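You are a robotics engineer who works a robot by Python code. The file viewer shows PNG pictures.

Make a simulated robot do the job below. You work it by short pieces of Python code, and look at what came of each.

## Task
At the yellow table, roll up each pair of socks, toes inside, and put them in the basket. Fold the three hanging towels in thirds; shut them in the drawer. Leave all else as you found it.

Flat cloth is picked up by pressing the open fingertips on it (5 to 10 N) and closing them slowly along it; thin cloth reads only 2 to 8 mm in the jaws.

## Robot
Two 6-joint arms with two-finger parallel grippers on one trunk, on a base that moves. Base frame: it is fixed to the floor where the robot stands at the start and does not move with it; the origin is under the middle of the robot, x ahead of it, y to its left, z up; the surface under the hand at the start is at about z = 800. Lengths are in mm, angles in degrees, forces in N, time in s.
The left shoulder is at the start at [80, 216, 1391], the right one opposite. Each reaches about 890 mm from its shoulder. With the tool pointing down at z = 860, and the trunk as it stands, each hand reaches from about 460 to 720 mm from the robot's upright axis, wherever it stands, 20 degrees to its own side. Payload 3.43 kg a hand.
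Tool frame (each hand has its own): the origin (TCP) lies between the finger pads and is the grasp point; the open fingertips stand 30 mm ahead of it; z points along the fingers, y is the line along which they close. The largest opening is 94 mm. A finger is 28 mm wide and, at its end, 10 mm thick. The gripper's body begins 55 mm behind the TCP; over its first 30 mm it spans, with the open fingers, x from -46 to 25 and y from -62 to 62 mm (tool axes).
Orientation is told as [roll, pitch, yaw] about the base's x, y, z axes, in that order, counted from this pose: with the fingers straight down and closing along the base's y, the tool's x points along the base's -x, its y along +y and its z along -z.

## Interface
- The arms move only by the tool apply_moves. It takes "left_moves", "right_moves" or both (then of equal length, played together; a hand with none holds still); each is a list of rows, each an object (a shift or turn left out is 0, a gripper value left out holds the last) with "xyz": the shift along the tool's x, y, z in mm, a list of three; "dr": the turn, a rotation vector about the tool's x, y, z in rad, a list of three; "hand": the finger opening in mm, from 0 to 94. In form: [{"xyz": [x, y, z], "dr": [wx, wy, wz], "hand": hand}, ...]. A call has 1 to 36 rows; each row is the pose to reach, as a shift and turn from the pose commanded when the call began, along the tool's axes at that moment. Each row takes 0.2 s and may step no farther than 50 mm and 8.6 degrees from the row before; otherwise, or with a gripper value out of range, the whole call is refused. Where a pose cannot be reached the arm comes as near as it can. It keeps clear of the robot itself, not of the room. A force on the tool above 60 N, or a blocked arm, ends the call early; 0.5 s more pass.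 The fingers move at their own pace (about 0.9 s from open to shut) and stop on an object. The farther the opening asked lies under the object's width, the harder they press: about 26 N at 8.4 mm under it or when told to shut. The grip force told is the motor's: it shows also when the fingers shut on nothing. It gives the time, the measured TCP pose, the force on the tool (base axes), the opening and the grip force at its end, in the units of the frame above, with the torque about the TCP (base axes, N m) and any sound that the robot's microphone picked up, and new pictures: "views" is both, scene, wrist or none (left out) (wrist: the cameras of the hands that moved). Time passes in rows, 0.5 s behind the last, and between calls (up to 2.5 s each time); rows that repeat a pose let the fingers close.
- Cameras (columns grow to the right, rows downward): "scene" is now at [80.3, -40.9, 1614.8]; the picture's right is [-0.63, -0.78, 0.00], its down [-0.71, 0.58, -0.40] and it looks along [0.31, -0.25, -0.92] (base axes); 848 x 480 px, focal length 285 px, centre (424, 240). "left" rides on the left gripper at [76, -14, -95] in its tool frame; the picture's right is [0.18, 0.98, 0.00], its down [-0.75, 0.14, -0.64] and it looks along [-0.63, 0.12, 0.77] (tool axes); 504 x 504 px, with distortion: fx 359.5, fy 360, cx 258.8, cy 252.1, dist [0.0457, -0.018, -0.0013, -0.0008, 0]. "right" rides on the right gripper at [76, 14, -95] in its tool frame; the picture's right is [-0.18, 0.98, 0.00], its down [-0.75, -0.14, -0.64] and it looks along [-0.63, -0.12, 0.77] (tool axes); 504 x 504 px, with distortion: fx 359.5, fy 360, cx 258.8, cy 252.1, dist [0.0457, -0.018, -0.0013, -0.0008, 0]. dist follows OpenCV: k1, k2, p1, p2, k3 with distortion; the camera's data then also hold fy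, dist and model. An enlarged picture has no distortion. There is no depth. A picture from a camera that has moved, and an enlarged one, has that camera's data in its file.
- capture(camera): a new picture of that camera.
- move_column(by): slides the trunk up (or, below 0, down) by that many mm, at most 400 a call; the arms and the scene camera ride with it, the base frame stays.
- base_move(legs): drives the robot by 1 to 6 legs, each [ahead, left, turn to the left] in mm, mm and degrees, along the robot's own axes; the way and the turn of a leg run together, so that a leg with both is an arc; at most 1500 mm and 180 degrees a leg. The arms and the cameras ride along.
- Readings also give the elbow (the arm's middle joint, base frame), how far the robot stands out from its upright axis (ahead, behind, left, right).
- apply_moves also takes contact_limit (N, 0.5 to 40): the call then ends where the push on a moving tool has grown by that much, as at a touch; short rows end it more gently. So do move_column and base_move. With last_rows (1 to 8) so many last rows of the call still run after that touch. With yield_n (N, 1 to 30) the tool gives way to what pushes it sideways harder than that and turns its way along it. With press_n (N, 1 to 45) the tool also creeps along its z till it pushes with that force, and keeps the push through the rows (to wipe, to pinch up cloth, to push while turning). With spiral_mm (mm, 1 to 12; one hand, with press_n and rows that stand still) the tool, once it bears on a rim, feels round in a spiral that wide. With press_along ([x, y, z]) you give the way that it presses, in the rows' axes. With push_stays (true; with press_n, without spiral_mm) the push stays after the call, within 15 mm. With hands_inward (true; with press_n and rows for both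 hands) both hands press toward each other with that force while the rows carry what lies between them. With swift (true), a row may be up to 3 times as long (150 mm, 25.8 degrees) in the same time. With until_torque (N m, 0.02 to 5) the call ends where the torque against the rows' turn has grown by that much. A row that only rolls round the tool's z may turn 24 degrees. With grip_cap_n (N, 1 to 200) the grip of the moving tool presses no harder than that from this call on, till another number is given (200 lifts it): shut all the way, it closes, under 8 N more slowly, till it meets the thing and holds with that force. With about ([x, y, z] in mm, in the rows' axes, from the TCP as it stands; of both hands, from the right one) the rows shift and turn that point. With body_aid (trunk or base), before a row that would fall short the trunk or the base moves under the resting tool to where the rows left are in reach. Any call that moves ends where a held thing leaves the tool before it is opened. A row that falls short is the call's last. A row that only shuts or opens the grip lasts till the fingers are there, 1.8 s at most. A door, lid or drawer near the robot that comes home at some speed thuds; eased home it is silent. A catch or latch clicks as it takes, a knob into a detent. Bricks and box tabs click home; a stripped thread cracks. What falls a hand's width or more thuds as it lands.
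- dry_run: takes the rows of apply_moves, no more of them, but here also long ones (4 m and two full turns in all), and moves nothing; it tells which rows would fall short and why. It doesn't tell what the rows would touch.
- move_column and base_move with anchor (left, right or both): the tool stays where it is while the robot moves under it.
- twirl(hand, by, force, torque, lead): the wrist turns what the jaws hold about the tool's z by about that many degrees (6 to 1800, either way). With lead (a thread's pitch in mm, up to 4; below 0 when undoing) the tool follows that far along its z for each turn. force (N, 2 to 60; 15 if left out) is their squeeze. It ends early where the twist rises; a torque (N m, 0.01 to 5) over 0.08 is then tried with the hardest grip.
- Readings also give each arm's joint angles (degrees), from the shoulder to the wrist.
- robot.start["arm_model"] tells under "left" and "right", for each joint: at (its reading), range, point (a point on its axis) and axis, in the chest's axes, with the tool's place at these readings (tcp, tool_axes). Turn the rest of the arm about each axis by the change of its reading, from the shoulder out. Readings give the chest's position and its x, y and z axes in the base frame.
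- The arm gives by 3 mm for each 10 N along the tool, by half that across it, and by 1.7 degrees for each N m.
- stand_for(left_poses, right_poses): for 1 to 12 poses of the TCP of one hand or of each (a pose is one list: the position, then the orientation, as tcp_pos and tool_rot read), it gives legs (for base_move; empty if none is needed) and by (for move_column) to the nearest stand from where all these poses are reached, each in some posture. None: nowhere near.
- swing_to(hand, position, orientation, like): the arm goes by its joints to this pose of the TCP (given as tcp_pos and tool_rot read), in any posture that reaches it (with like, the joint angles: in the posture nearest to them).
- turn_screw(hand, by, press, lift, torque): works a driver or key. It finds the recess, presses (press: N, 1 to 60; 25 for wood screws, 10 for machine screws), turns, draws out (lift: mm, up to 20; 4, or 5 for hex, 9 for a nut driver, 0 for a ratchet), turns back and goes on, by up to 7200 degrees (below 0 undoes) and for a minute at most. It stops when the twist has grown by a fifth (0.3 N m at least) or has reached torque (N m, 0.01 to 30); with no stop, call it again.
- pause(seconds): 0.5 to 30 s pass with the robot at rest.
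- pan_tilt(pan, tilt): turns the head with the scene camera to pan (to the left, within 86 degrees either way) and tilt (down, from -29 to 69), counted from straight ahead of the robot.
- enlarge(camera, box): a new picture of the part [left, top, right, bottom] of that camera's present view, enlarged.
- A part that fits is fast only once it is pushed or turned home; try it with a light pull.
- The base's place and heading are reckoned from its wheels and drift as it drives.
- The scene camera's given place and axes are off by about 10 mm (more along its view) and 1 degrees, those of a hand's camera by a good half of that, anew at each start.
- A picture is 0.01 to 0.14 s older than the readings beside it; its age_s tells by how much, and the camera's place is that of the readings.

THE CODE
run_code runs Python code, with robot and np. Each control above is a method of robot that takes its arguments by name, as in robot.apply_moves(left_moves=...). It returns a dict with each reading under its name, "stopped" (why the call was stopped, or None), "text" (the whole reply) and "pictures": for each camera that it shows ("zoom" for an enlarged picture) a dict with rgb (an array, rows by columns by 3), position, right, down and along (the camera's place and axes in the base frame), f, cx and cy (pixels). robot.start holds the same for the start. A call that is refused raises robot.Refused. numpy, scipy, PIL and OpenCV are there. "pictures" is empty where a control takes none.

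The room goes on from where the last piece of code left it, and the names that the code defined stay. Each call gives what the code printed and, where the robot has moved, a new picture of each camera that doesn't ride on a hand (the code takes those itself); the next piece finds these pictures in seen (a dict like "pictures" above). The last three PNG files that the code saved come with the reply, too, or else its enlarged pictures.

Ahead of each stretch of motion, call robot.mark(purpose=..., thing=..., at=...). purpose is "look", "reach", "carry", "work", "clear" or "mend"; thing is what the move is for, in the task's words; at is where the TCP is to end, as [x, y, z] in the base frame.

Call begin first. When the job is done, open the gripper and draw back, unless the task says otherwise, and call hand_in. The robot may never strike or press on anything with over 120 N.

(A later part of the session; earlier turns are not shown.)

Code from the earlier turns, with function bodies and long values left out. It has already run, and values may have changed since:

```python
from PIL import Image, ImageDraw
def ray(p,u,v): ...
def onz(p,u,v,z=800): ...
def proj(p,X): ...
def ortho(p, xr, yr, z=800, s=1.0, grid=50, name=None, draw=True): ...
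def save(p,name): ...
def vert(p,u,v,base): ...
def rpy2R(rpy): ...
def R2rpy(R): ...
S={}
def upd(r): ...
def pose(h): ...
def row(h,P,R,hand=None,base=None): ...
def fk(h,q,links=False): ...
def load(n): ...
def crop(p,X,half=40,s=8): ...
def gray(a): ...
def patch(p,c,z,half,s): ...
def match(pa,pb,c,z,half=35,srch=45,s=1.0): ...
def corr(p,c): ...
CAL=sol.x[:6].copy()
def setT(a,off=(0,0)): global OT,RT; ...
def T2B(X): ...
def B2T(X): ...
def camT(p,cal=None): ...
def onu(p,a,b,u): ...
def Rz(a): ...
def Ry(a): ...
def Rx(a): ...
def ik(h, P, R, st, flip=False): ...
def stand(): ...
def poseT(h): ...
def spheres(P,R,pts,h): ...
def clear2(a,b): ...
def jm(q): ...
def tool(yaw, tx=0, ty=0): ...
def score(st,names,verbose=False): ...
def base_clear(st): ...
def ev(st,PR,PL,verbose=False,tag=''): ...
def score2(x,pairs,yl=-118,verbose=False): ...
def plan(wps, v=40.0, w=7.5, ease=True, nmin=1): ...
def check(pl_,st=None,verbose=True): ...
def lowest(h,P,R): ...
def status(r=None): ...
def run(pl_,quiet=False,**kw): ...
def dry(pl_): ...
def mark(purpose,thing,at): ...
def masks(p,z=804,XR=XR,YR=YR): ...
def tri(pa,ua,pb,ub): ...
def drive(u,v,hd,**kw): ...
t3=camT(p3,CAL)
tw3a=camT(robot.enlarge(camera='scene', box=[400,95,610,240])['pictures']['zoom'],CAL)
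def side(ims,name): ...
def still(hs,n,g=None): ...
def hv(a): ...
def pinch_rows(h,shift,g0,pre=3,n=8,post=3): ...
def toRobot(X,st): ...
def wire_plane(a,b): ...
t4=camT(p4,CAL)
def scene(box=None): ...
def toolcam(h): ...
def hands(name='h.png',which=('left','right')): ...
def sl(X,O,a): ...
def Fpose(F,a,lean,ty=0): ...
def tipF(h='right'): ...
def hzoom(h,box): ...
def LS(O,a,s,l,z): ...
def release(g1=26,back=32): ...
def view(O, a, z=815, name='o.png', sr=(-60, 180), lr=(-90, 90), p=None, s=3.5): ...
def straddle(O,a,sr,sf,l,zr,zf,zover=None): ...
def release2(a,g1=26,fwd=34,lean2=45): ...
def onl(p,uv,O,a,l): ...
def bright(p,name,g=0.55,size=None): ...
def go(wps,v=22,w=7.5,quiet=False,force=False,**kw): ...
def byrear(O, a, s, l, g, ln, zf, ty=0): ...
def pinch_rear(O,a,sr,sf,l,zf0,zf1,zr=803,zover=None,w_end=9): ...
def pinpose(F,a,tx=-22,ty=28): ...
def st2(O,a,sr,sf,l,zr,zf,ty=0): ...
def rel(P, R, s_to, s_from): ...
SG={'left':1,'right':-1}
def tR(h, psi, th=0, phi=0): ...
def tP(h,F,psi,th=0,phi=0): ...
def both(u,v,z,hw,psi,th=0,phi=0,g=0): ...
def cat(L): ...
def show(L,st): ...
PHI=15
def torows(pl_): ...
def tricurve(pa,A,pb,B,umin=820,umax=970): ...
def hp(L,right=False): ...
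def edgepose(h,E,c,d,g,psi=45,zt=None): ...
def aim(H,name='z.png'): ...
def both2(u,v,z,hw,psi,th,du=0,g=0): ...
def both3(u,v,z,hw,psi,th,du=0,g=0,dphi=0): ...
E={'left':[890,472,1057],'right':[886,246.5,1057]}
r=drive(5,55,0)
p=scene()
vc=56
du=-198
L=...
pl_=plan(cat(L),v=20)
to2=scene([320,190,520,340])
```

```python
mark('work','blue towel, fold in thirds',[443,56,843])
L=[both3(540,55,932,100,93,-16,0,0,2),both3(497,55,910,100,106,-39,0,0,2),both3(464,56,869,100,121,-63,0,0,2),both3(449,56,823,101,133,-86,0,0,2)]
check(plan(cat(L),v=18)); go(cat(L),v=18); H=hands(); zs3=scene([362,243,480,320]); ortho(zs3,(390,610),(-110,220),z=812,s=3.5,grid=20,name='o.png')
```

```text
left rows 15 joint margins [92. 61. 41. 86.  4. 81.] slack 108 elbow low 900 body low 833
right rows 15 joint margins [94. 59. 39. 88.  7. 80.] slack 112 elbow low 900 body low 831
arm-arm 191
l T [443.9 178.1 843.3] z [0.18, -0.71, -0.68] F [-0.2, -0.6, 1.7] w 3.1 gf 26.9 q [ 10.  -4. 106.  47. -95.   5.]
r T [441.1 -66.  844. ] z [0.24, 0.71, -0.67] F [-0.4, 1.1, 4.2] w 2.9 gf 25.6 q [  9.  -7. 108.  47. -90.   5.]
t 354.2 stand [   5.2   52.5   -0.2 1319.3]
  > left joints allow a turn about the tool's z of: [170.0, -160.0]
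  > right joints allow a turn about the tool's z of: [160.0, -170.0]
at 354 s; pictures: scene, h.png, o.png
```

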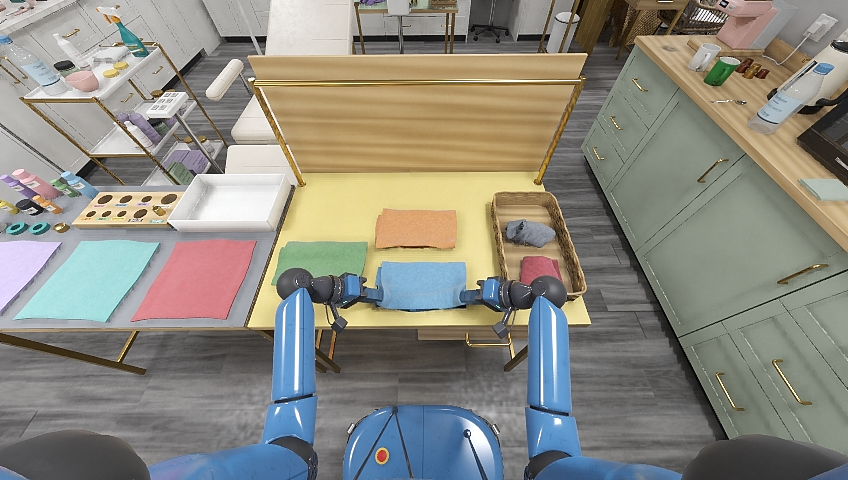

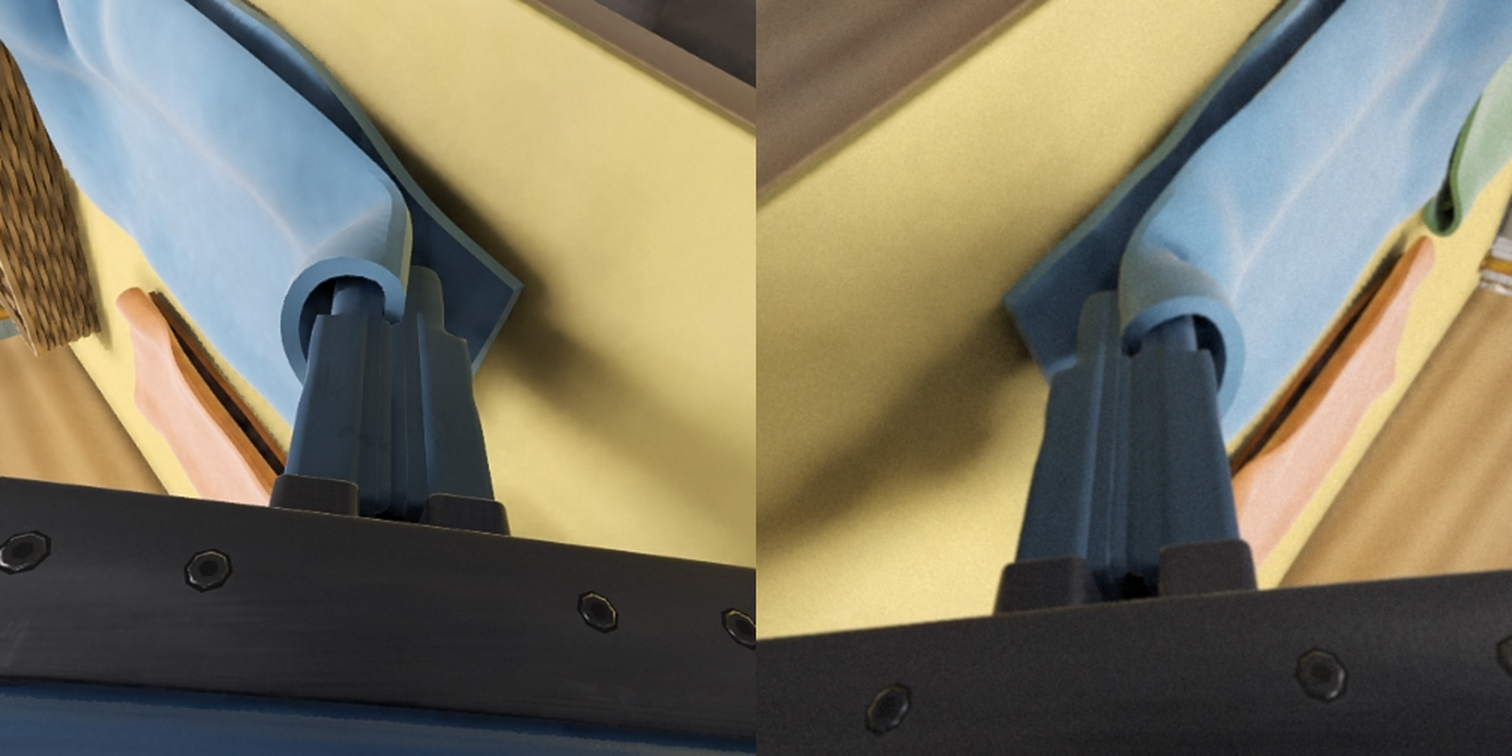

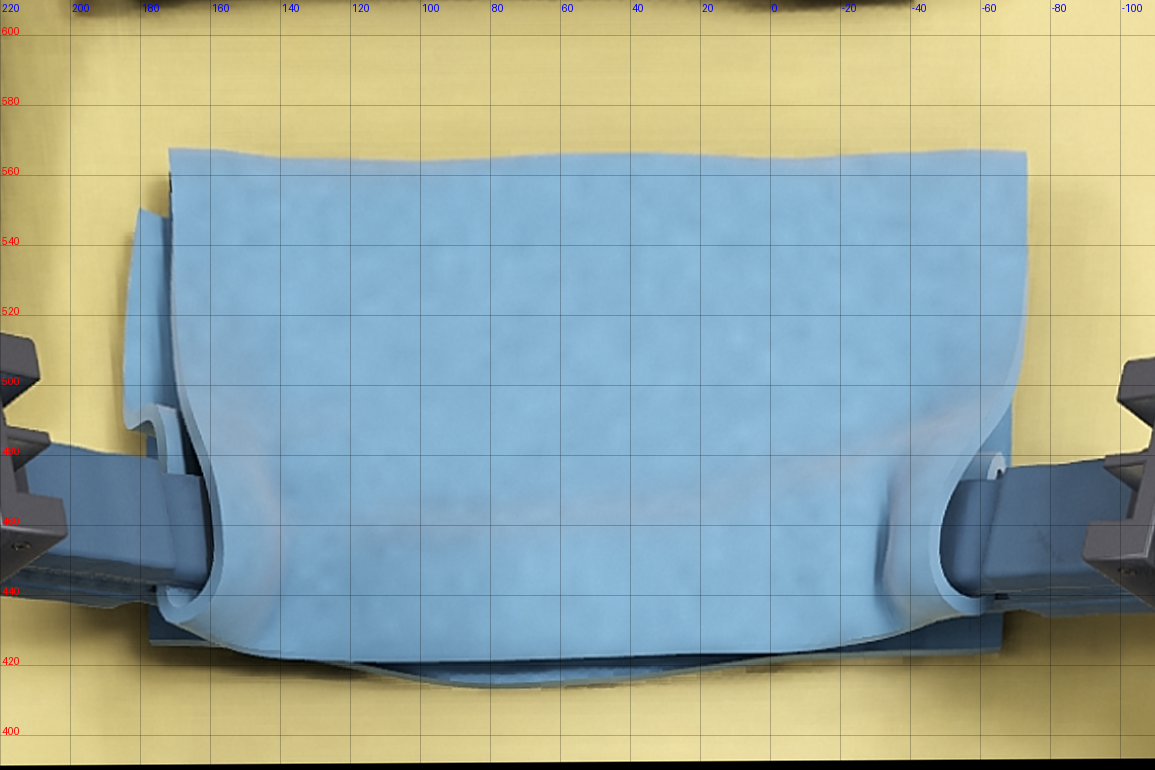

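```python
u0=447; v0=56
mark('clear','blue towel',[455,v0,895])
L=[both3(u0+a_,v0,z,hw,psi,th,0,g,2) for a_,z,hw,psi,th,g in((0,823,101,133,-87,0),(0,826,101,133,-87,13),(0,827,101,133,-87,13),(0,828,108,134,-87,13),(0,832,120,136,-87,13),(0,840,135,138,-87,13),(1,856,147,139,-87,16),(2,878,152,140,-87,22))]
check(cat(L)); dry(cat(L)); run(cat(L)); H=hands(); zs3=scene([362,243,480,320]); ortho(zs3,(390,610),(-110,220),z=812,s=3.5,grid=20,name='o.png')
zd=scene([400,310,560,400]); bright(zd,'z2.png',g=0.8)
```

```text
left rows 8 joint margins [ 92.  61.  31. 116.   7. 165.] slack 217 elbow low 900 body low 832
right rows 8 joint margins [ 93.  58.  28. 117.  12. 165.] slack 227 elbow low 900 body low 830
arm-arm 191
dry: every row is in reach
l T [443.7 228.  899.7] z [0.19, -0.63, -0.75] F [1.6, -0.3, 0.1] w 22.1 gf 0.1 q [  15.   -1.  116.   44. -108.    7.]
r T [ 440.8 -114.5  900.3] z [0.25, 0.61, -0.75] F [-0.4, 0.5, 0.6] w 22.0 gf 0.0 q [  14.   -4.  119.   42. -103.    8.]
t 356.3 stand [   5.3   52.6   -0.2 1319.2]
  > left joints allow a turn about the tool's z of: [170.0, -160.0]
  > right joints allow a turn about the tool's z of: [160.0, -180.0]
at 356 s; pictures: scene, h.png, o.png, z2.png
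```

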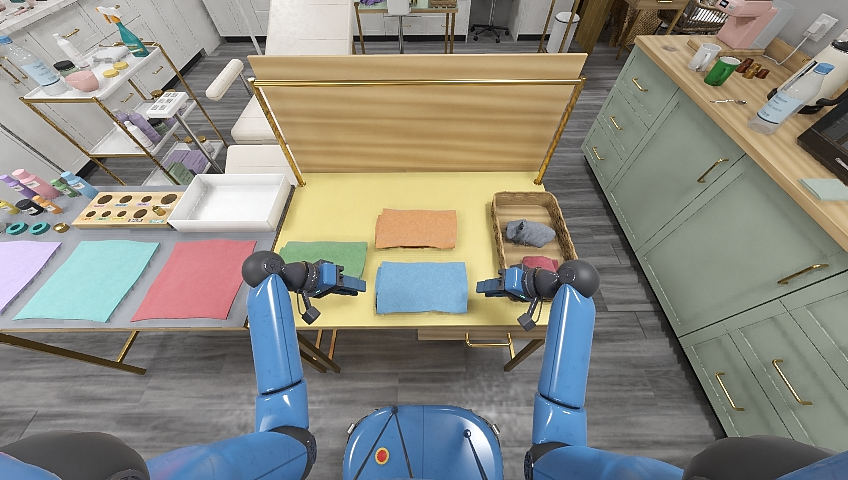

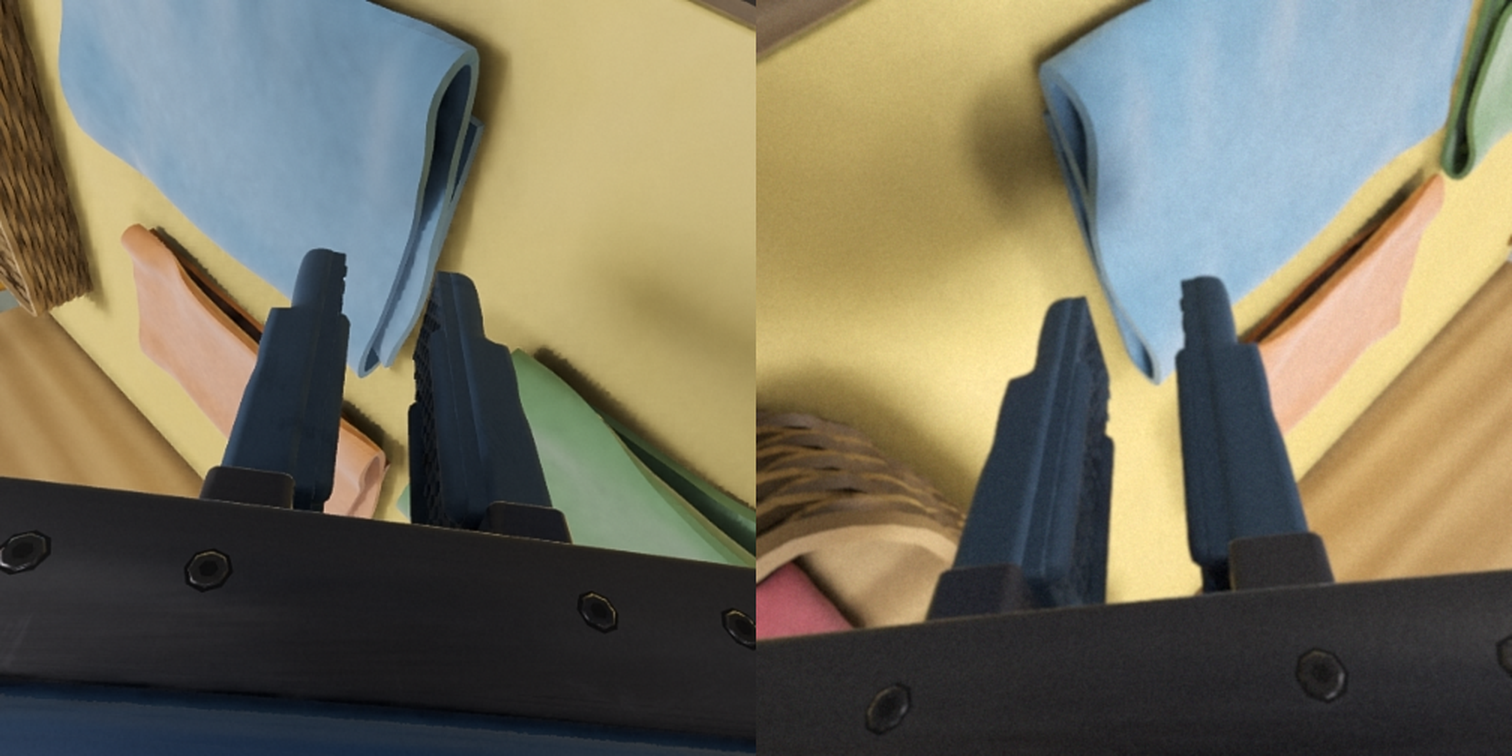

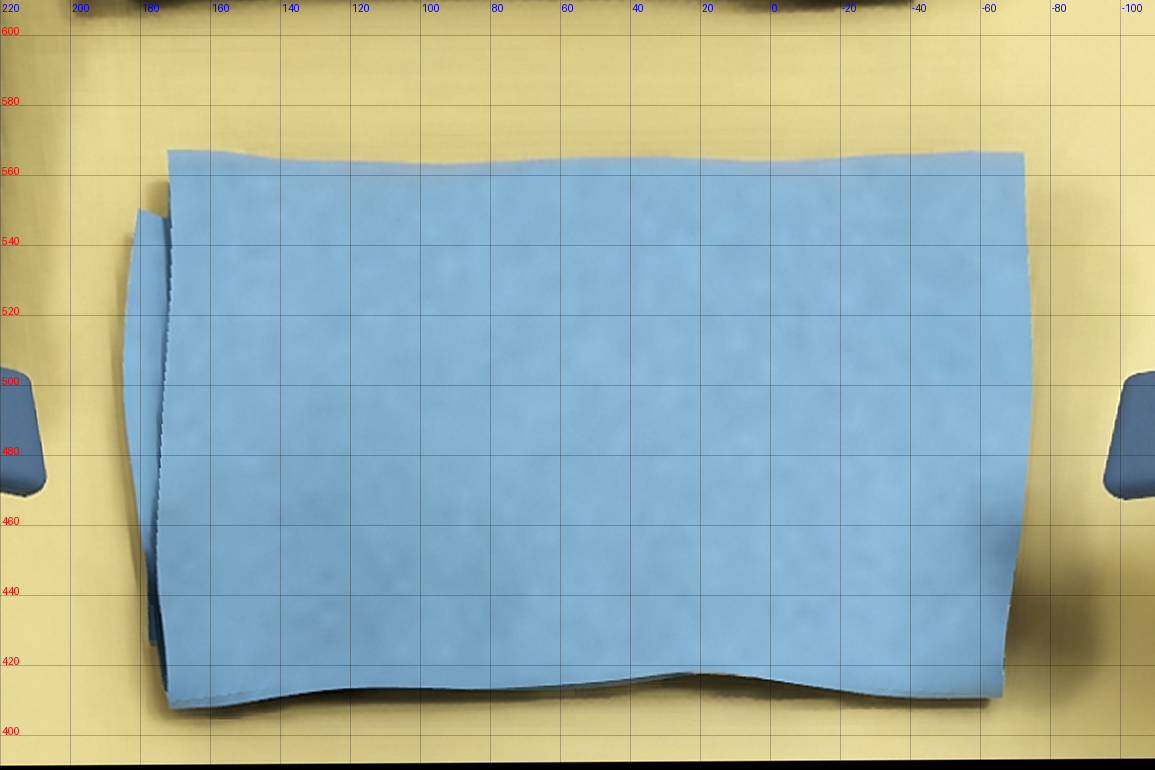

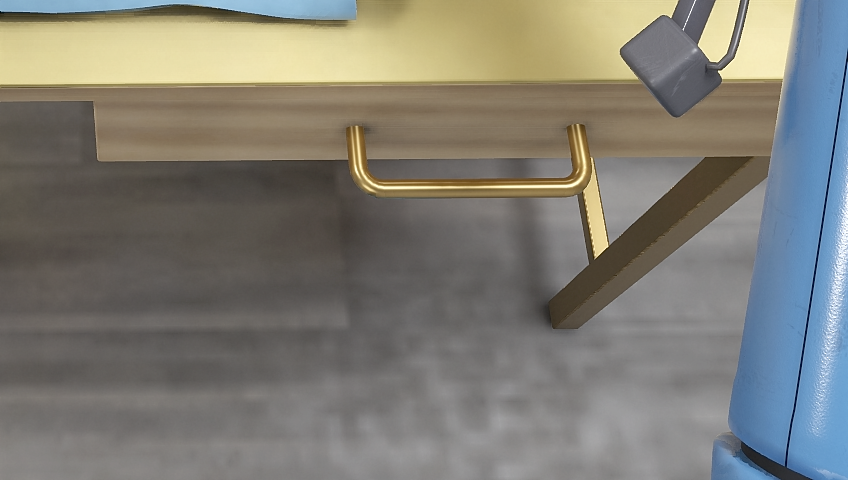

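```python
print('table edge',onz(zd,100,85,800),onz(zd,700,82,800))
ue=382.5
print('table underside',onu(zd,60,101,ue),'front bottom',onu(zd,97,161,ue),onu(zd,700,157,ue))
m1=onu(zd,356,128,ue); m2=onu(zd,576,127,ue); print('mounts',m1,m2)
print('bar',onz(zd,400,188,m1[2]),onz(zd,550,187,m1[2]),'thick',onz(zd,470,179,m1[2]),onz(zd,470,197,m1[2]))
print('earlier view',tri(zd,(470,187),tw3a,(0,0))[1]>0)
print(robot.start['text'][:1500] if 'text' in robot.start else '')
print([l for l in r['text'].split('\n') if l.startswith(('stands','trunk'))])
print({k:S[k] for k in S if 'stand' in k or 'trunk' in k or 'column' in k})
```

```text
table edge [380.8  60.4 800. ] [ 384.1 -235.5  800. ]
table underside [382.5  81.3 768.4] front bottom [382.5  64.  657.4] [ 382.5 -275.1  673.2]
mounts [382.5 -75.3 724.7] [ 382.5 -191.6  728.9]
bar [351.6 -95.8 724.7] [ 352.6 -174.3  724.7] thick [ 356.4 -132.9  724.7] [ 347.3 -131.8  724.7]
earlier view True
time_s: 0.0
left_tcp_pos: [386.8, -50.1, 882.4]
left_tool_rot: [0.0, 0.0, 0.0]
left_ft_force: [0.0, 0.0, 0.0]
left_torque: [0.0, 0.0, 0.0]
left_gripper_width: 93.9
left_gripper_force: 0.0
left_joint angles: [-40.9, 8.5, 0.0, 97.2, 0.0, -105.7, 40.9]
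left_elbow: [148.0, 157.0, 1038.0]
right_tcp_pos: [367.7, -430.7, 922.8]
right_tool_rot: [0.0, -0.1, 0.1]
right_ft_force: [0.0, 0.0, 0.0]
right_torque: [0.0, 0.0, 0.0]
right_gripper_width: 93.9
right_gripper_force: 0.2
right_joint angles: [36.8, 2.7, 0.0, 111.7, 0.1, -114.4, -36.9]
right_elbow: [123.0, -248.0, 1030.0]
trunk travel left (down, up): [-722.0, 118.0]
robot x, y, heading: [-1.4, -0.1, 0.1]
stands out: [440.0, 330.0, 310.0, 490.0]
chest position: [0.2, -0.1, 1390.3]
chest axes: [[1.0, 0.0, -0.0002], [0.0, 1.0, 0.0001], [0.0002, -0.0001, 1.0]]
head pan, tilt: [-39.2, 66.7]
['trunk travel left (down, up): [-651.0, 189.0]', 'stands out: [460.0, 410.0, 360.0, 370.0]']
{'trunk travel left (down, up)': [-651.0, 189.0], 'stands out': [470.0, 410.0, 360.0, 350.0]}
at 356 s; pictures: none, as the robot has not moved
```

```python
def dR(h,l,ty=0,yaw=0): return Rz(yaw)@(tool(90,-l,ty) if h=='right' else tool(-90,l,ty))
def dP(h,F,l,ty=0,yaw=0):
    R=dR(h,l,ty,yaw); return np.array(F,float)-30*R[:,2],R
def pair(u,v,z,hw,l,g=0,ty=0): return {h:(*dP(h,[u,v+SG[h]*hw,z],l,ty),g) for h in SG}
def tst(k,st,tag=''):
    o=[]; sp={}
    for h in k:
        q,pts,slk=ik(h,*k[h][:2],st); e=Rz(-st[2])@(pts[1]-[st[0],st[1],0]); sp[h]=spheres(*k[h][:2],pts,h)
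        o.append('%s q%s sl %d elbow %s'%(h[0],q.round(0),slk,e.round(0)))
    print(tag,' | '.join(o), 'aa %d'%clear2(sp['left'],sp['right']) if len(sp)==2 else '')
for st in[(-150,-20,0,1319),(-190,-40,0,1319)]:
    print(st)
    for u_,l in((359,30),(230,15),(90,0)): tst({'right':(*dP('right',[u_,-133,713],l),0)},st,'handle')
    tst(pair(425,56,808,85,5),st,'press'); tst(pair(383,56,806,85,40),st,'scoop'); tst(pair(340,-133,800,85,30),st,'hang'); tst(pair(245,-133,690,85,5),st,'place')
for st in[(-15,100,0,1319),(-15,0,0,1319)]:
    print(st)
    tst(pair(630,77,808,85,5),st,'orange'); tst(pair(503,355,808,85,5),st,'green'); tst(pair(383,77,806,85,40),st,'scoop'); tst(pair(245,-133,710,85,5),st,'place')
```

```text
(-150, -20, 0, 1319)
handle r q[-18.  -4.  94. -10. -61. -69.] sl 164 elbow [  90. -212.  955.] 
handle r q[-23. -15. 108.  -6. -79. -66.] sl 223 elbow [  26. -239.  960.] 
handle r q[-33. -26. 118.  -0. -91. -57.] sl 266 elbow [ -28. -285.  978.] 
press l q[  -7.   21.   85.   -1. -101.  -84.] sl 131 elbow [241. 197. 993.] | r q[-24.  27.  74.  -2. -97. -67.] sl 96 elbow [ 262. -136. 1014.] aa 74
scoop l q[-10.  -8. 110.  -7. -63. -79.] sl 230 elbow [ 69. 218. 955.] | r q[-34.   2. 100. -23. -69. -54.] sl 189 elbow [ 119. -189.  958.] aa 74
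hang l q[-40.   4. 100. -19. -81. -51.] sl 189 elbow [129. 175. 961.] | r q[ -3.  -9. 115.  -2. -75. -87.] sl 253 elbow [  57. -217.  956.] aa 74
place l q[-40.   4.  86.  -3. -86. -50.] sl 134 elbow [130. 174. 961.] | r q[ -3.  -9. 100.  -0. -86. -87.] sl 190 elbow [  57. -217.  956.] aa 74
(-190, -40, 0, 1319)
handle r q[-19.   3.  86. -11. -61. -68.] sl 135 elbow [ 132. -197.  959.] 
handle r q[-24.  -8. 102.  -6. -80. -66.] sl 197 elbow [  67. -221.  955.] 
handle r q[-32. -19. 113.   0. -94. -58.] sl 244 elbow [   8. -260.  965.] 
press l q[ -4.  27.  75.  -0. -97. -86.] sl 98 elbow [ 277.  202. 1013.] | r q[-24.  36.  60.  -2. -91. -66.] sl 57 elbow [ 302. -118. 1048.] aa 74
scoop l q[ -6.  -2. 104.  -4. -62. -84.] sl 205 elbow [105. 213. 956.] | r q[-34.   9.  91. -23. -67. -54.] sl 155 elbow [ 156. -165.  967.] aa 74
hang l q[-34.   7.  96. -17. -79. -56.] sl 173 elbow [149. 169. 965.] | r q[ -6.  -3. 108.  -3. -75. -84.] sl 223 elbow [  98. -214.  955.] aa 74
place l q[-34.   8.  82.  -3. -85. -56.] sl 119 elbow [151. 168. 965.] | r q[ -6.  -3.  94.  -1. -86. -84.] sl 164 elbow [  98. -214.  955.] aa 74
(-15, 100, 0, 1319)
orange l q[-16.  37.  58.  -1. -90. -74.] sl 53 elbow [ 317.  149. 1051.] | r q[-11.  34.  62.  -1. -92. -79.] sl 63 elbow [ 311. -170. 1041.] aa 74
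green l q[  17.   14.   95.    1. -104. -106.] sl 167 elbow [198. 251. 976.] | r q[-43.  37.  57.  -3. -91. -47.] sl 51 elbow [ 263.  -47. 1053.] aa 67
scoop l q[-43. -20. 121. -27. -71. -45.] sl 280 elbow [ 12. 278. 967.] | r q[-33. -25. 124. -23. -65. -54.] sl 296 elbow [ -22. -281.  976.] aa 74
place l q[-66.   7.  87.  -5. -91. -24.] sl 137 elbow [111. 144. 963.] | r q[  33.  -26.  117.    3.  -86. -123.] sl 263 elbow [ -28. -147.  978.] aa 48
(-15, 0, 0, 1319)
orange l q[ -6.  33.  65.  -0. -93. -84.] sl 70 elbow [ 306.  193. 1035.] | r q[-21.  41.  51.  -2. -87. -69.] sl 38 elbow [ 327. -122. 1069.] aa 74
green l q[  28.   20.   86.    2. -101. -118.] sl 134 elbow [219. 291. 991.] | r q[-49.  61.  13.  -4. -70. -39.] sl -13 elbow [ 298.   38. 1174.] aa 54
scoop l q[-18. -29. 126. -13. -59. -69.] sl 307 elbow [-57. 260. 985.] | r q[-51. -14. 116. -31. -76. -38.] sl 257 elbow [  47. -256.  959.] aa 74
place l q[-59.  -8. 102.  -4. -92. -31.] sl 198 elbow [ 74. 225. 955.] | r q[  1. -31. 120.   0. -83. -91.] sl 276 elbow [ -77. -213.  990.] aa 74
at 356 s; pictures: none, as the robot has not moved
```

```python
ims=[]
for k in('t1','t2','t3','t4','p4'):
    q=globals()[k]
    print(k,np.round(q['position']),np.round(q['along'],2),q['f'],q['rgb'].shape)
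p=scene()
for k,q in(('t4',t4),('t3',t3),('now',p)):
    ims.append(ortho(q,(-1000,600),(-1000,1200),z=0,s=0.28,grid=200))
side(ims,'o.png')
```

```text
t1 [ 153.   21. 1632.] [ 0.7  0.1 -0.7] 285.1 (480, 848, 3)
t2 [ 137.   29. 1611.] [ 0.6  0.1 -0.8] 285.1 (480, 848, 3)
t3 [ 291.   -5. 1611.] [ 0.5  0.3 -0.8] 285.1 (480, 848, 3)
t4 [ 281.  112. 1570.] [ 0.4  0.4 -0.8] 285.1 (480, 848, 3)
p4 [ 273.   29. 1588.] [ 0.5  0.3 -0.8] 285.1 (480, 848, 3)
at 356 s; pictures: o.png
```

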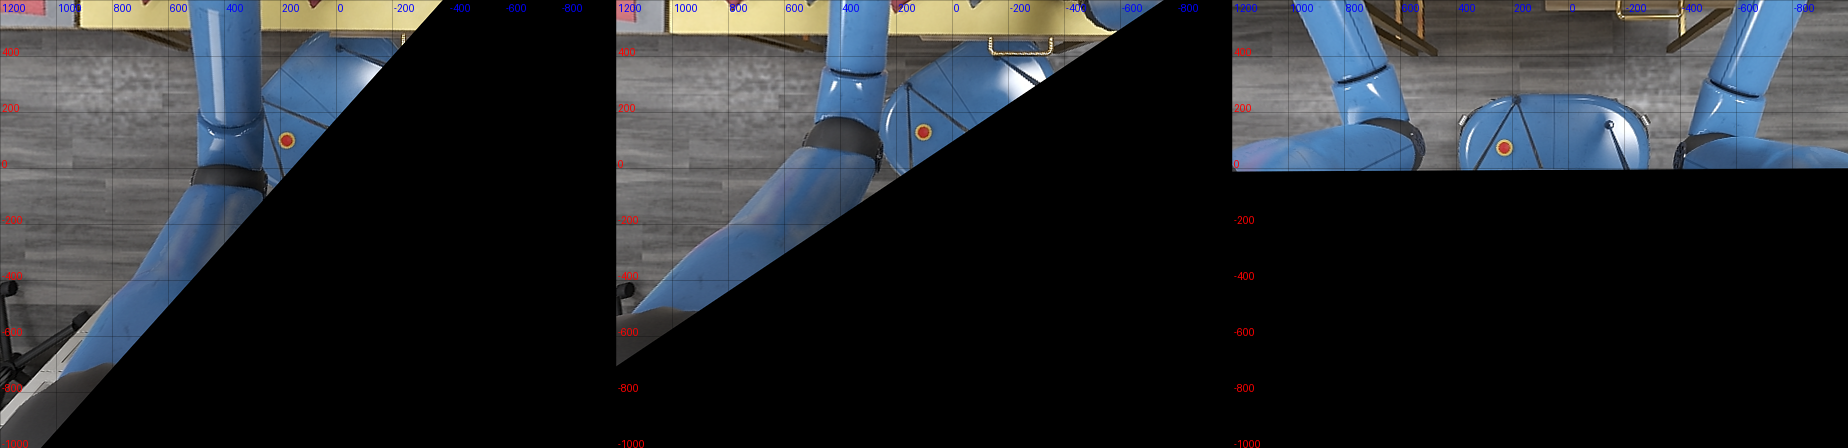

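```python
Image.fromarray(t4['rgb']).resize((1696,960),Image.LANCZOS).save('s.png')
print('cam',t4['position'])
```

```text
cam [ 281.4  112.4 1569.7]
at 356 s; pictures: s.png
```

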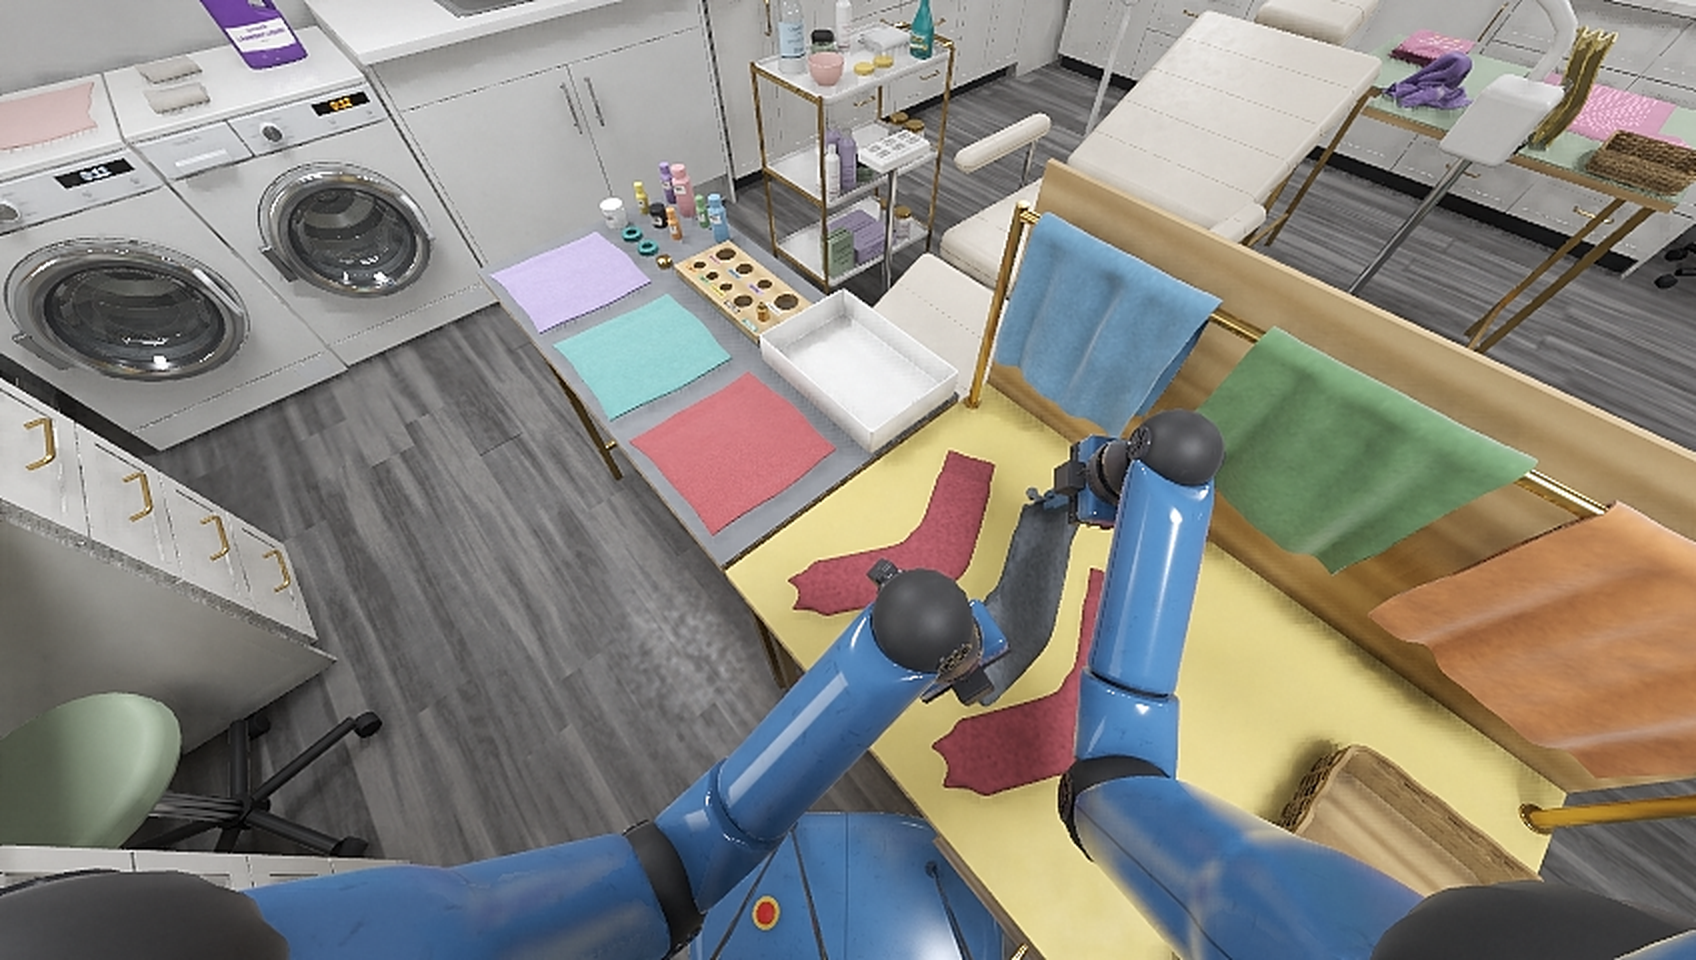

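```python
print('far pedestal base corner',onz(t4,337/2,658/2,0),'near pedestal base corner',onz(t4,410/2,864/2,0),'chair wheel',onz(t4,368/2,725/2,25),onz(t4,350/2,850/2,25))
print('near pedestal edge up',[onu(t4,0,845/2,u_).round(0) for u_ in(-450,-500)])
print(S['stands out'])
```

```text
far pedestal base corner [-438.3 1403.9    0. ] near pedestal base corner [-451.3  785.8    0. ] chair wheel [-417.9 1147.8   25. ] [-531.7  893.1   25. ]
near pedestal edge up [array([-450.,  802.,  764.]), array([-500.,  849.,  709.])]
[470.0, 410.0, 360.0, 350.0]
at 356 s; pictures: none, as the robot has not moved
```

```python
mark('look','room behind the robot, before opening the drawer',poseT('right')[0])
r=upd(robot.pan_tilt(pan=86,tilt=50)); pbL=camT(r['pictures']['scene'],CAL)
Image.fromarray(pbL['rgb']).resize((1696,960),Image.LANCZOS).save('s.png')
ortho(pbL,(-1400,600),(-800,1400),z=0,s=0.45,grid=200,name='o.png')
```

```text
at 358 s; pictures: scene, s.png, o.png
```

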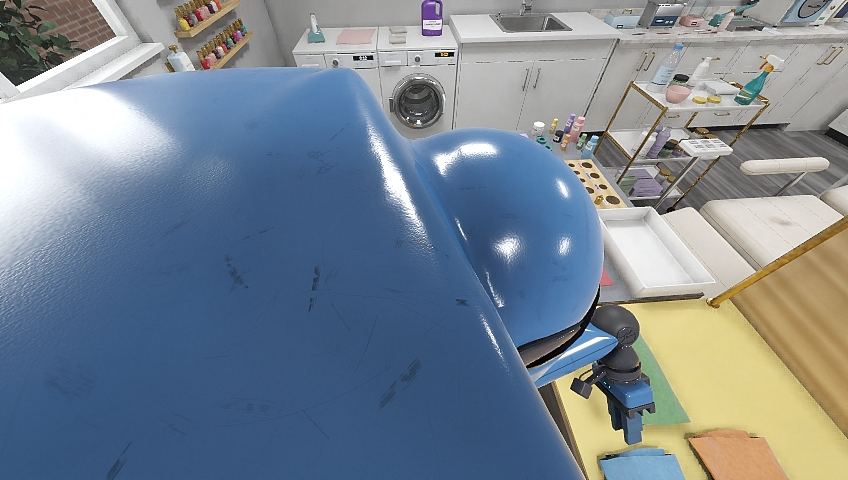

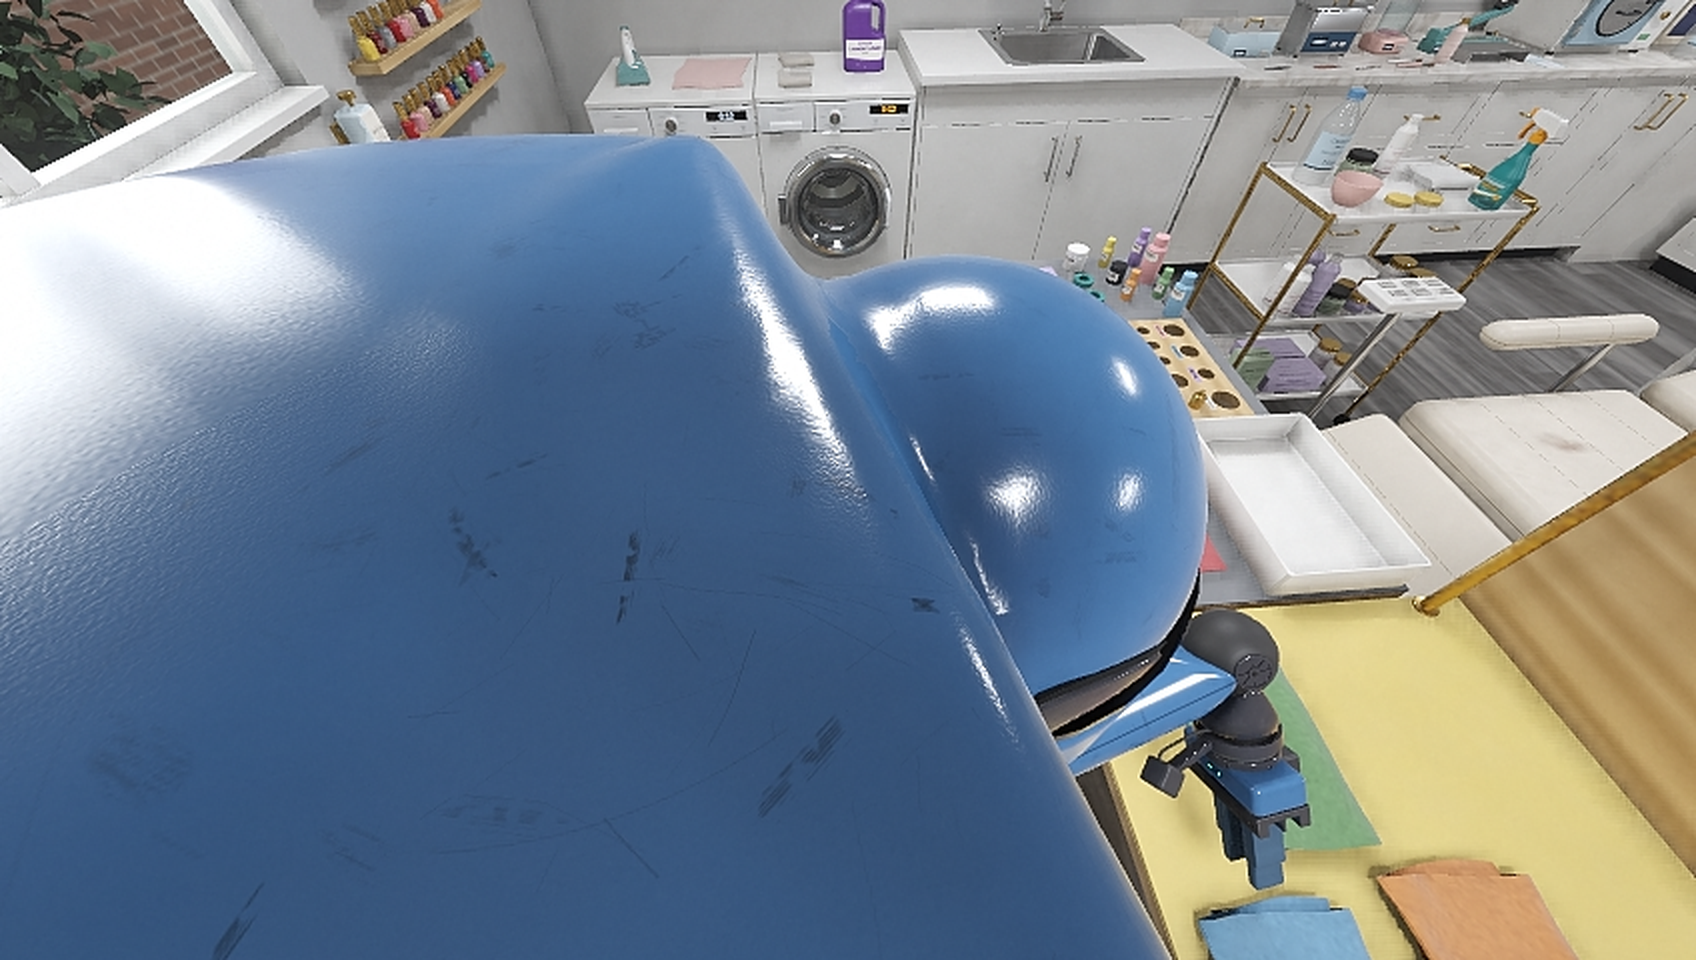

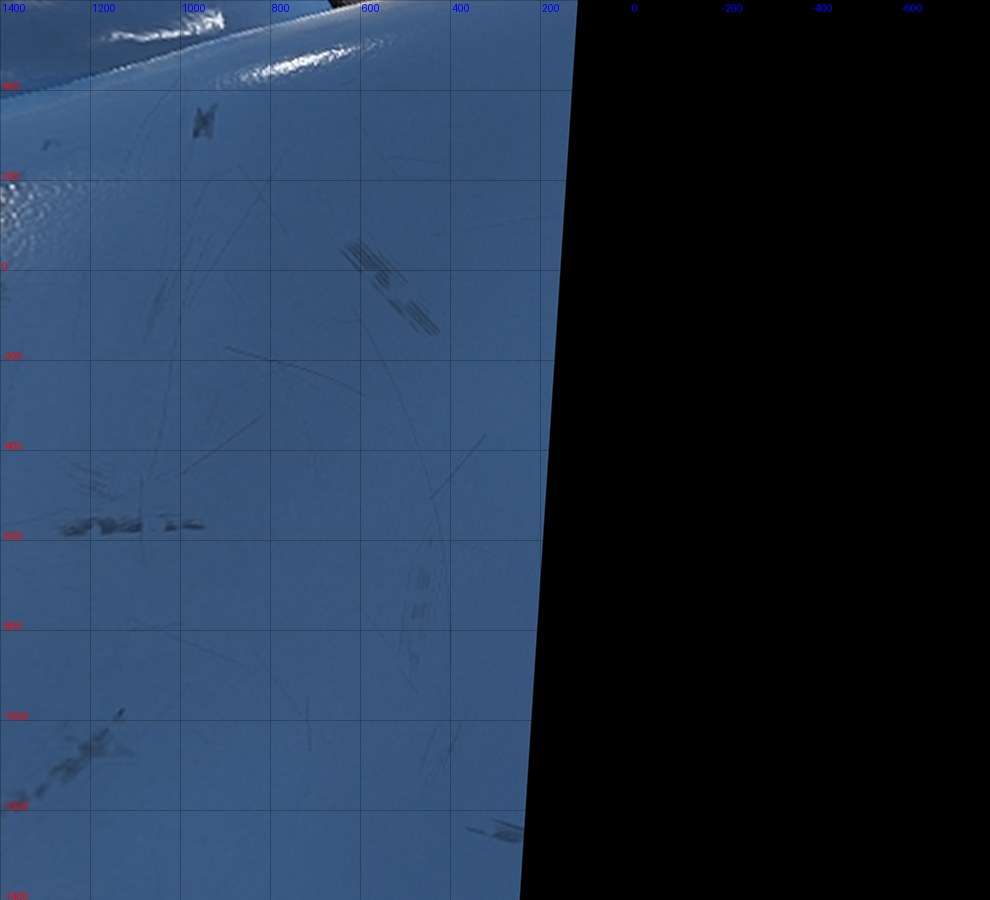

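```python
for st in[(-85,-50,0,1400),(-85,-90,0,1400)]:
    print(st)
    for u_,l in((359,30),(230,15),(95,0)): tst({'right':(*dP('right',[u_,-133,713],l),0)},st,'handle')
    tst(pair(445,56,808,85,5),st,'press'); tst(pair(383,56,806,85,40),st,'scoop'); tst(pair(340,-133,800,85,30),st,'hang'); tst(pair(235,-133,690,85,5),st,'place')
for st in[(-15,100,0,1400),(-15,20,0,1400),(-15,250,0,1400)]:
    print(st)
    tst(pair(654,77,808,85,5),st,'orange'); tst(pair(528,355,808,85,5),st,'green'); tst(pair(383,77,806,85,40),st,'scoop'); tst(pair(235,-133,710,85,5),st,'place')
print(onz(pbL,590/2,105/2,850),onz(pbL,480/2,0,1500))
```

```text
(-85, -50, 0, 1400)
handle r q[-28.  -8.  83. -18. -49. -53.] sl 125 elbow [  65. -223. 1036.] 
handle r q[-37. -19.  96. -10. -66. -50.] sl 174 elbow [  14. -266. 1045.] 
handle r q[-53. -27. 103.   0. -76. -37.] sl 202 elbow [  -0. -322. 1061.] 
press l q[ -3.  12.  83.  -0. -90. -87.] sl 124 elbow [ 190.  209. 1053.] | r q[-29.  23.  67.  -2. -86. -61.] sl 76 elbow [ 231. -132. 1080.] aa 74
scoop l q[ -6. -18. 104.  -5. -46. -82.] sl 206 elbow [   4.  224. 1044.] | r q[-45.  -3.  90. -31. -61. -36.] sl 151 elbow [  93. -202. 1036.] aa 74
hang l q[-43.  -7.  98. -21. -69. -43.] sl 179 elbow [  76.  220. 1036.] | r q[-12. -19. 108.  -7. -60. -76.] sl 224 elbow [  -3. -233. 1046.] aa 74
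place l q[-44.  -5.  81.  -4. -73. -45.] sl 117 elbow [  85.  211. 1036.] | r q[-12. -17.  92.  -1. -70. -77.] sl 157 elbow [   9. -231. 1043.] aa 74
(-85, -90, 0, 1400)
handle r q[-35.  -5.  80. -22. -51. -45.] sl 114 elbow [  84. -213. 1036.] 
handle r q[-45. -15.  93. -11. -68. -42.] sl 162 elbow [  39. -257. 1041.] 
handle r q[-60. -22. 100.  -0. -78. -30.] sl 189 elbow [  28. -305. 1051.] 
press l q[  2.  12.  83.   0. -90. -92.] sl 124 elbow [ 190.  220. 1053.] | r q[-33.  27.  61.  -3. -83. -57.] sl 59 elbow [ 244. -110. 1093.] aa 74
scoop l q[  4. -18. 104.   3. -46. -95.] sl 206 elbow [   3.  211. 1044.] | r q[-49.   2.  85. -33. -63. -32.] sl 132 elbow [ 112. -178. 1039.] aa 74
hang l q[-37. -11. 101. -19. -67. -49.] sl 194 elbow [  55.  235. 1037.] | r q[-21. -17. 107. -12. -62. -66.] sl 218 elbow [  11. -242. 1043.] aa 74
place l q[-38.  -9.  85.  -3. -72. -51.] sl 131 elbow [  65.  228. 1036.] | r q[-22. -15.  91.  -2. -71. -68.] sl 152 elbow [  23. -238. 1041.] aa 74
(-15, 100, 0, 1400)
orange l q[-15.  53.  13.  -1. -61. -74.] sl -5 elbow [ 380.  135. 1210.] | r q[-11.  47.  24.  -1. -66. -79.] sl 3 elbow [ 365. -162. 1181.] aa 74
green l q[  16.   17.   76.    1.  -88. -106.] sl 101 elbow [ 215.  254. 1064.] | r q[-41.  53.  13.  -4. -62. -47.] sl -3 elbow [ 314.  -12. 1210.] aa 67
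scoop l q[-43. -20. 105. -31. -58. -37.] sl 211 elbow [  16.  275. 1046.] | r q[-33. -24. 108. -26. -52. -47.] sl 224 elbow [ -16. -277. 1054.] aa 74
place l q[-68.   9.  69.  -5. -76. -21.] sl 81 elbow [ 114.  132. 1047.] | r q[  34.  -25.  101.    3.  -72. -125.] sl 193 elbow [ -18. -149. 1056.] aa 48
(-15, 20, 0, 1400)
orange l q[ -7.  44.  30.  -1. -69. -82.] sl 7 elbow [ 356.  180. 1165.] | r q[-18.  53.  13.  -2. -61. -71.] sl -13 elbow [ 376. -118. 1213.] aa 74
green l q[  25.   22.   68.    2.  -86. -115.] sl 79 elbow [ 234.  287. 1078.] | r q[-46.  55.  13.  -4. -64. -42.] sl -51 elbow [ 299.   15. 1222.] aa 58
scoop l q[-24. -26. 110. -21. -48. -57.] sl 231 elbow [ -38.  268. 1059.] | r q[-48. -16. 103. -33. -62. -32.] sl 199 elbow [  38. -263. 1042.] aa 74
place l q[-62.  -4.  83.  -5. -78. -27.] sl 126 elbow [  87.  203. 1036.] | r q[  8. -29. 103.   1. -69. -99.] sl 203 elbow [ -63. -194. 1066.] aa 73
(-15, 250, 0, 1400)
orange l q[-28.  55.  13.  -3. -63. -61.] sl -53 elbow [ 360.   66. 1223.] | r q[  4.  43.  33.   0. -70. -94.] sl 10 elbow [ 351. -236. 1158.] aa 74
green l q[ -3.  14.  80.  -0. -89. -87.] sl 114 elbow [ 204.  209. 1058.] | r q[-28.  25.  64.  -2. -84. -62.] sl 67 elbow [ 243. -129. 1086.] aa 74
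scoop l q[-61.  -1.  88. -37. -70. -21.] sl 143 elbow [  95.  189. 1037.] | r q[  14.  -28.  111.   13.  -44. -110.] sl 235 elbow [ -54. -182. 1063.] aa 69
place l q[-74.  44.  13.  -6. -55. -13.] sl -19 elbow [ 157.  -50. 1163.] | r q[  59.   -8.   88.    4.  -77. -150.] sl 141 elbow [  73. -205. 1036.] aa 1
[-690.8 2463.1  850. ] [ -68.4  445.5 1500. ]
at 358 s; pictures: none, as the robot has not moved
```

```python
mark('reach','drawer handle',[344,-133,739])
r=upd(robot.pan_tilt(pan=0,tilt=58))
r=upd(robot.move_column(by=75)); print(S['stands out'],S['time_s'])
r=drive(-80,-50,0); print(S['stands out'])
p=scene(); ortho(p,(200,1000),(-430,560),z=800,s=1.0,name='o2.png')
```

```text
[470.0, 410.0, 360.0, 350.0] 361.7
l T [356.9 124.8 975.2] z [0.19, -0.63, -0.75] F [0.5, -1.1, 2.8] w 22.1 gf 0.0 q [  15.   -1.  116.   44. -108.    7.]
r T [ 356.3 -217.1  975.4] z [0.25, 0.61, -0.75] F [-1.5, 0.1, 1.7] w 22.0 gf 0.0 q [  14.   -4.  119.   42. -103.    8.]
t 363.7 stand [ -80.6  -53.3    0.5 1394. ]
[470.0, 340.0, 380.0, 380.0]
at 364 s; pictures: scene, o2.png
```

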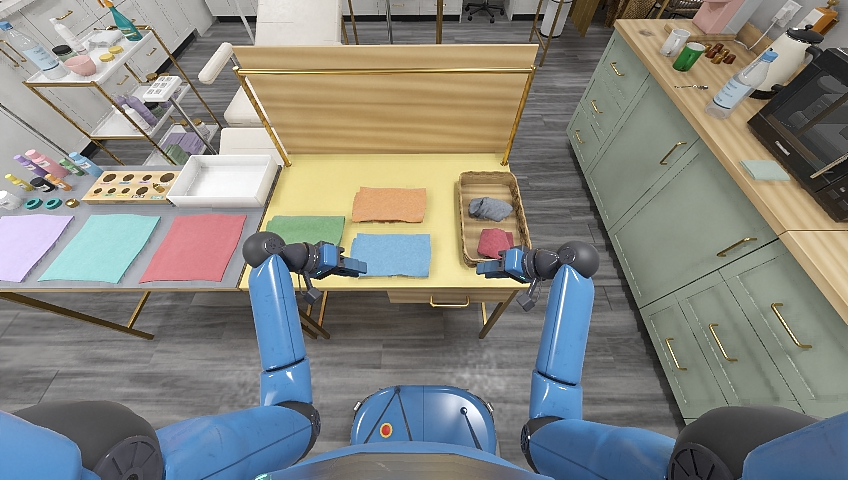

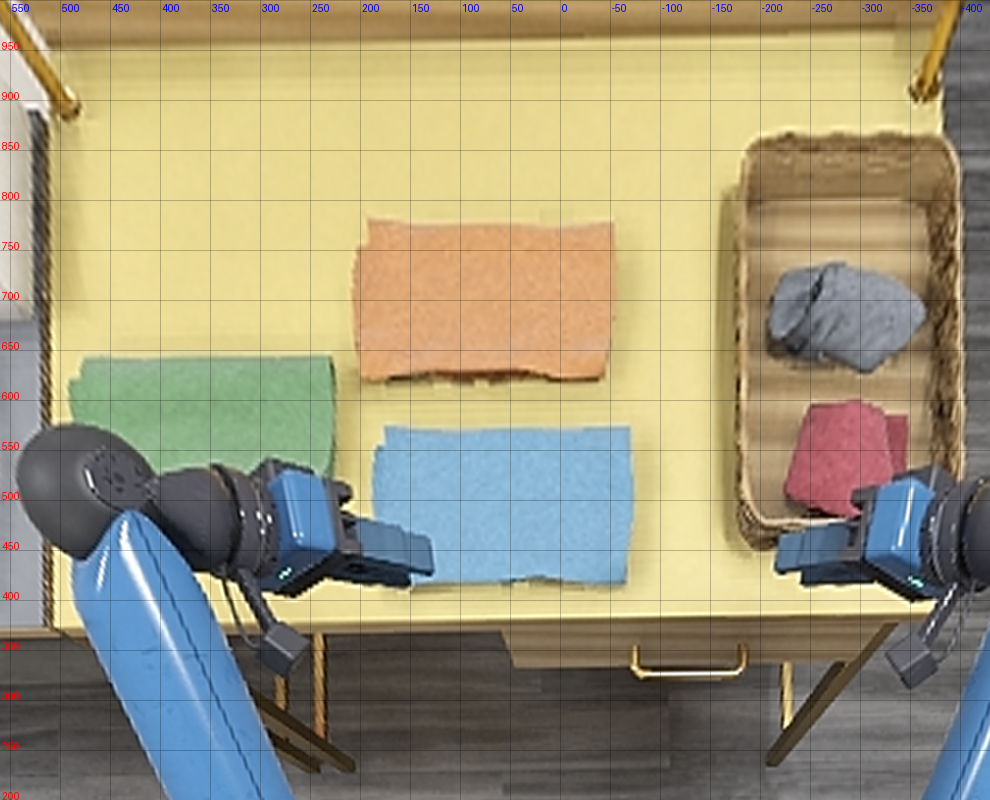

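```python
zd=scene([370,275,530,365]); ue=382
m1=onu(zd,0,0,ue)
Image.fromarray(zd['rgb']).save('z2.png')
YW=1.0
bar=np.array([351.5,-132,725.]); fd=np.array([np.sin(np.radians(30)),0,-np.cos(np.radians(30))])
W={'right':[(*dP('right',[340,-160,870],22,15,-40),26),(*dP('right',bar-fd*40,30,0,YW),26)],'left':[(*dP('left',[405,135,915],12,15,40),36),(*dP('left',[425,141,880],8,0,YW),50)]}
pl_=plan(W,v=34,w=8.2); check(pl_); go(W,v=34,w=8.2); H=hands(); zd2=scene([370,275,530,365])
```

```text
left rows 16 joint margins [ 93.  65.  30. 123.   6.  86.] slack 198 elbow low 976 body low 955
right rows 16 joint margins [ 75.  50.  22. 125.  12. 119.] slack 184 elbow low 974 body low 802
arm-arm 183
l T [421.8 141.2 908.9] z [0.14, 0.0, -0.99] F [1.4, 0.6, 1.9] w 50.1 gf 0.1 q [  -4.    8.  102.   -0. -102.  -86.]
r T [ 317.  -131.2  785.5] z [0.5, 0.01, -0.87] F [0.2, 1.1, 1.6] w 25.1 gf 0.1 q [-32. -15.  99. -18. -59. -53.]
t 367.4 stand [ -79.5  -51.8    0.5 1394. ]
  > left joints allow a turn about the tool's z of: [80.0, -250.0]
  > right joints allow a turn about the tool's z of: [220.0, -120.0]
at 367 s; pictures: scene, z2.png, h.png
```

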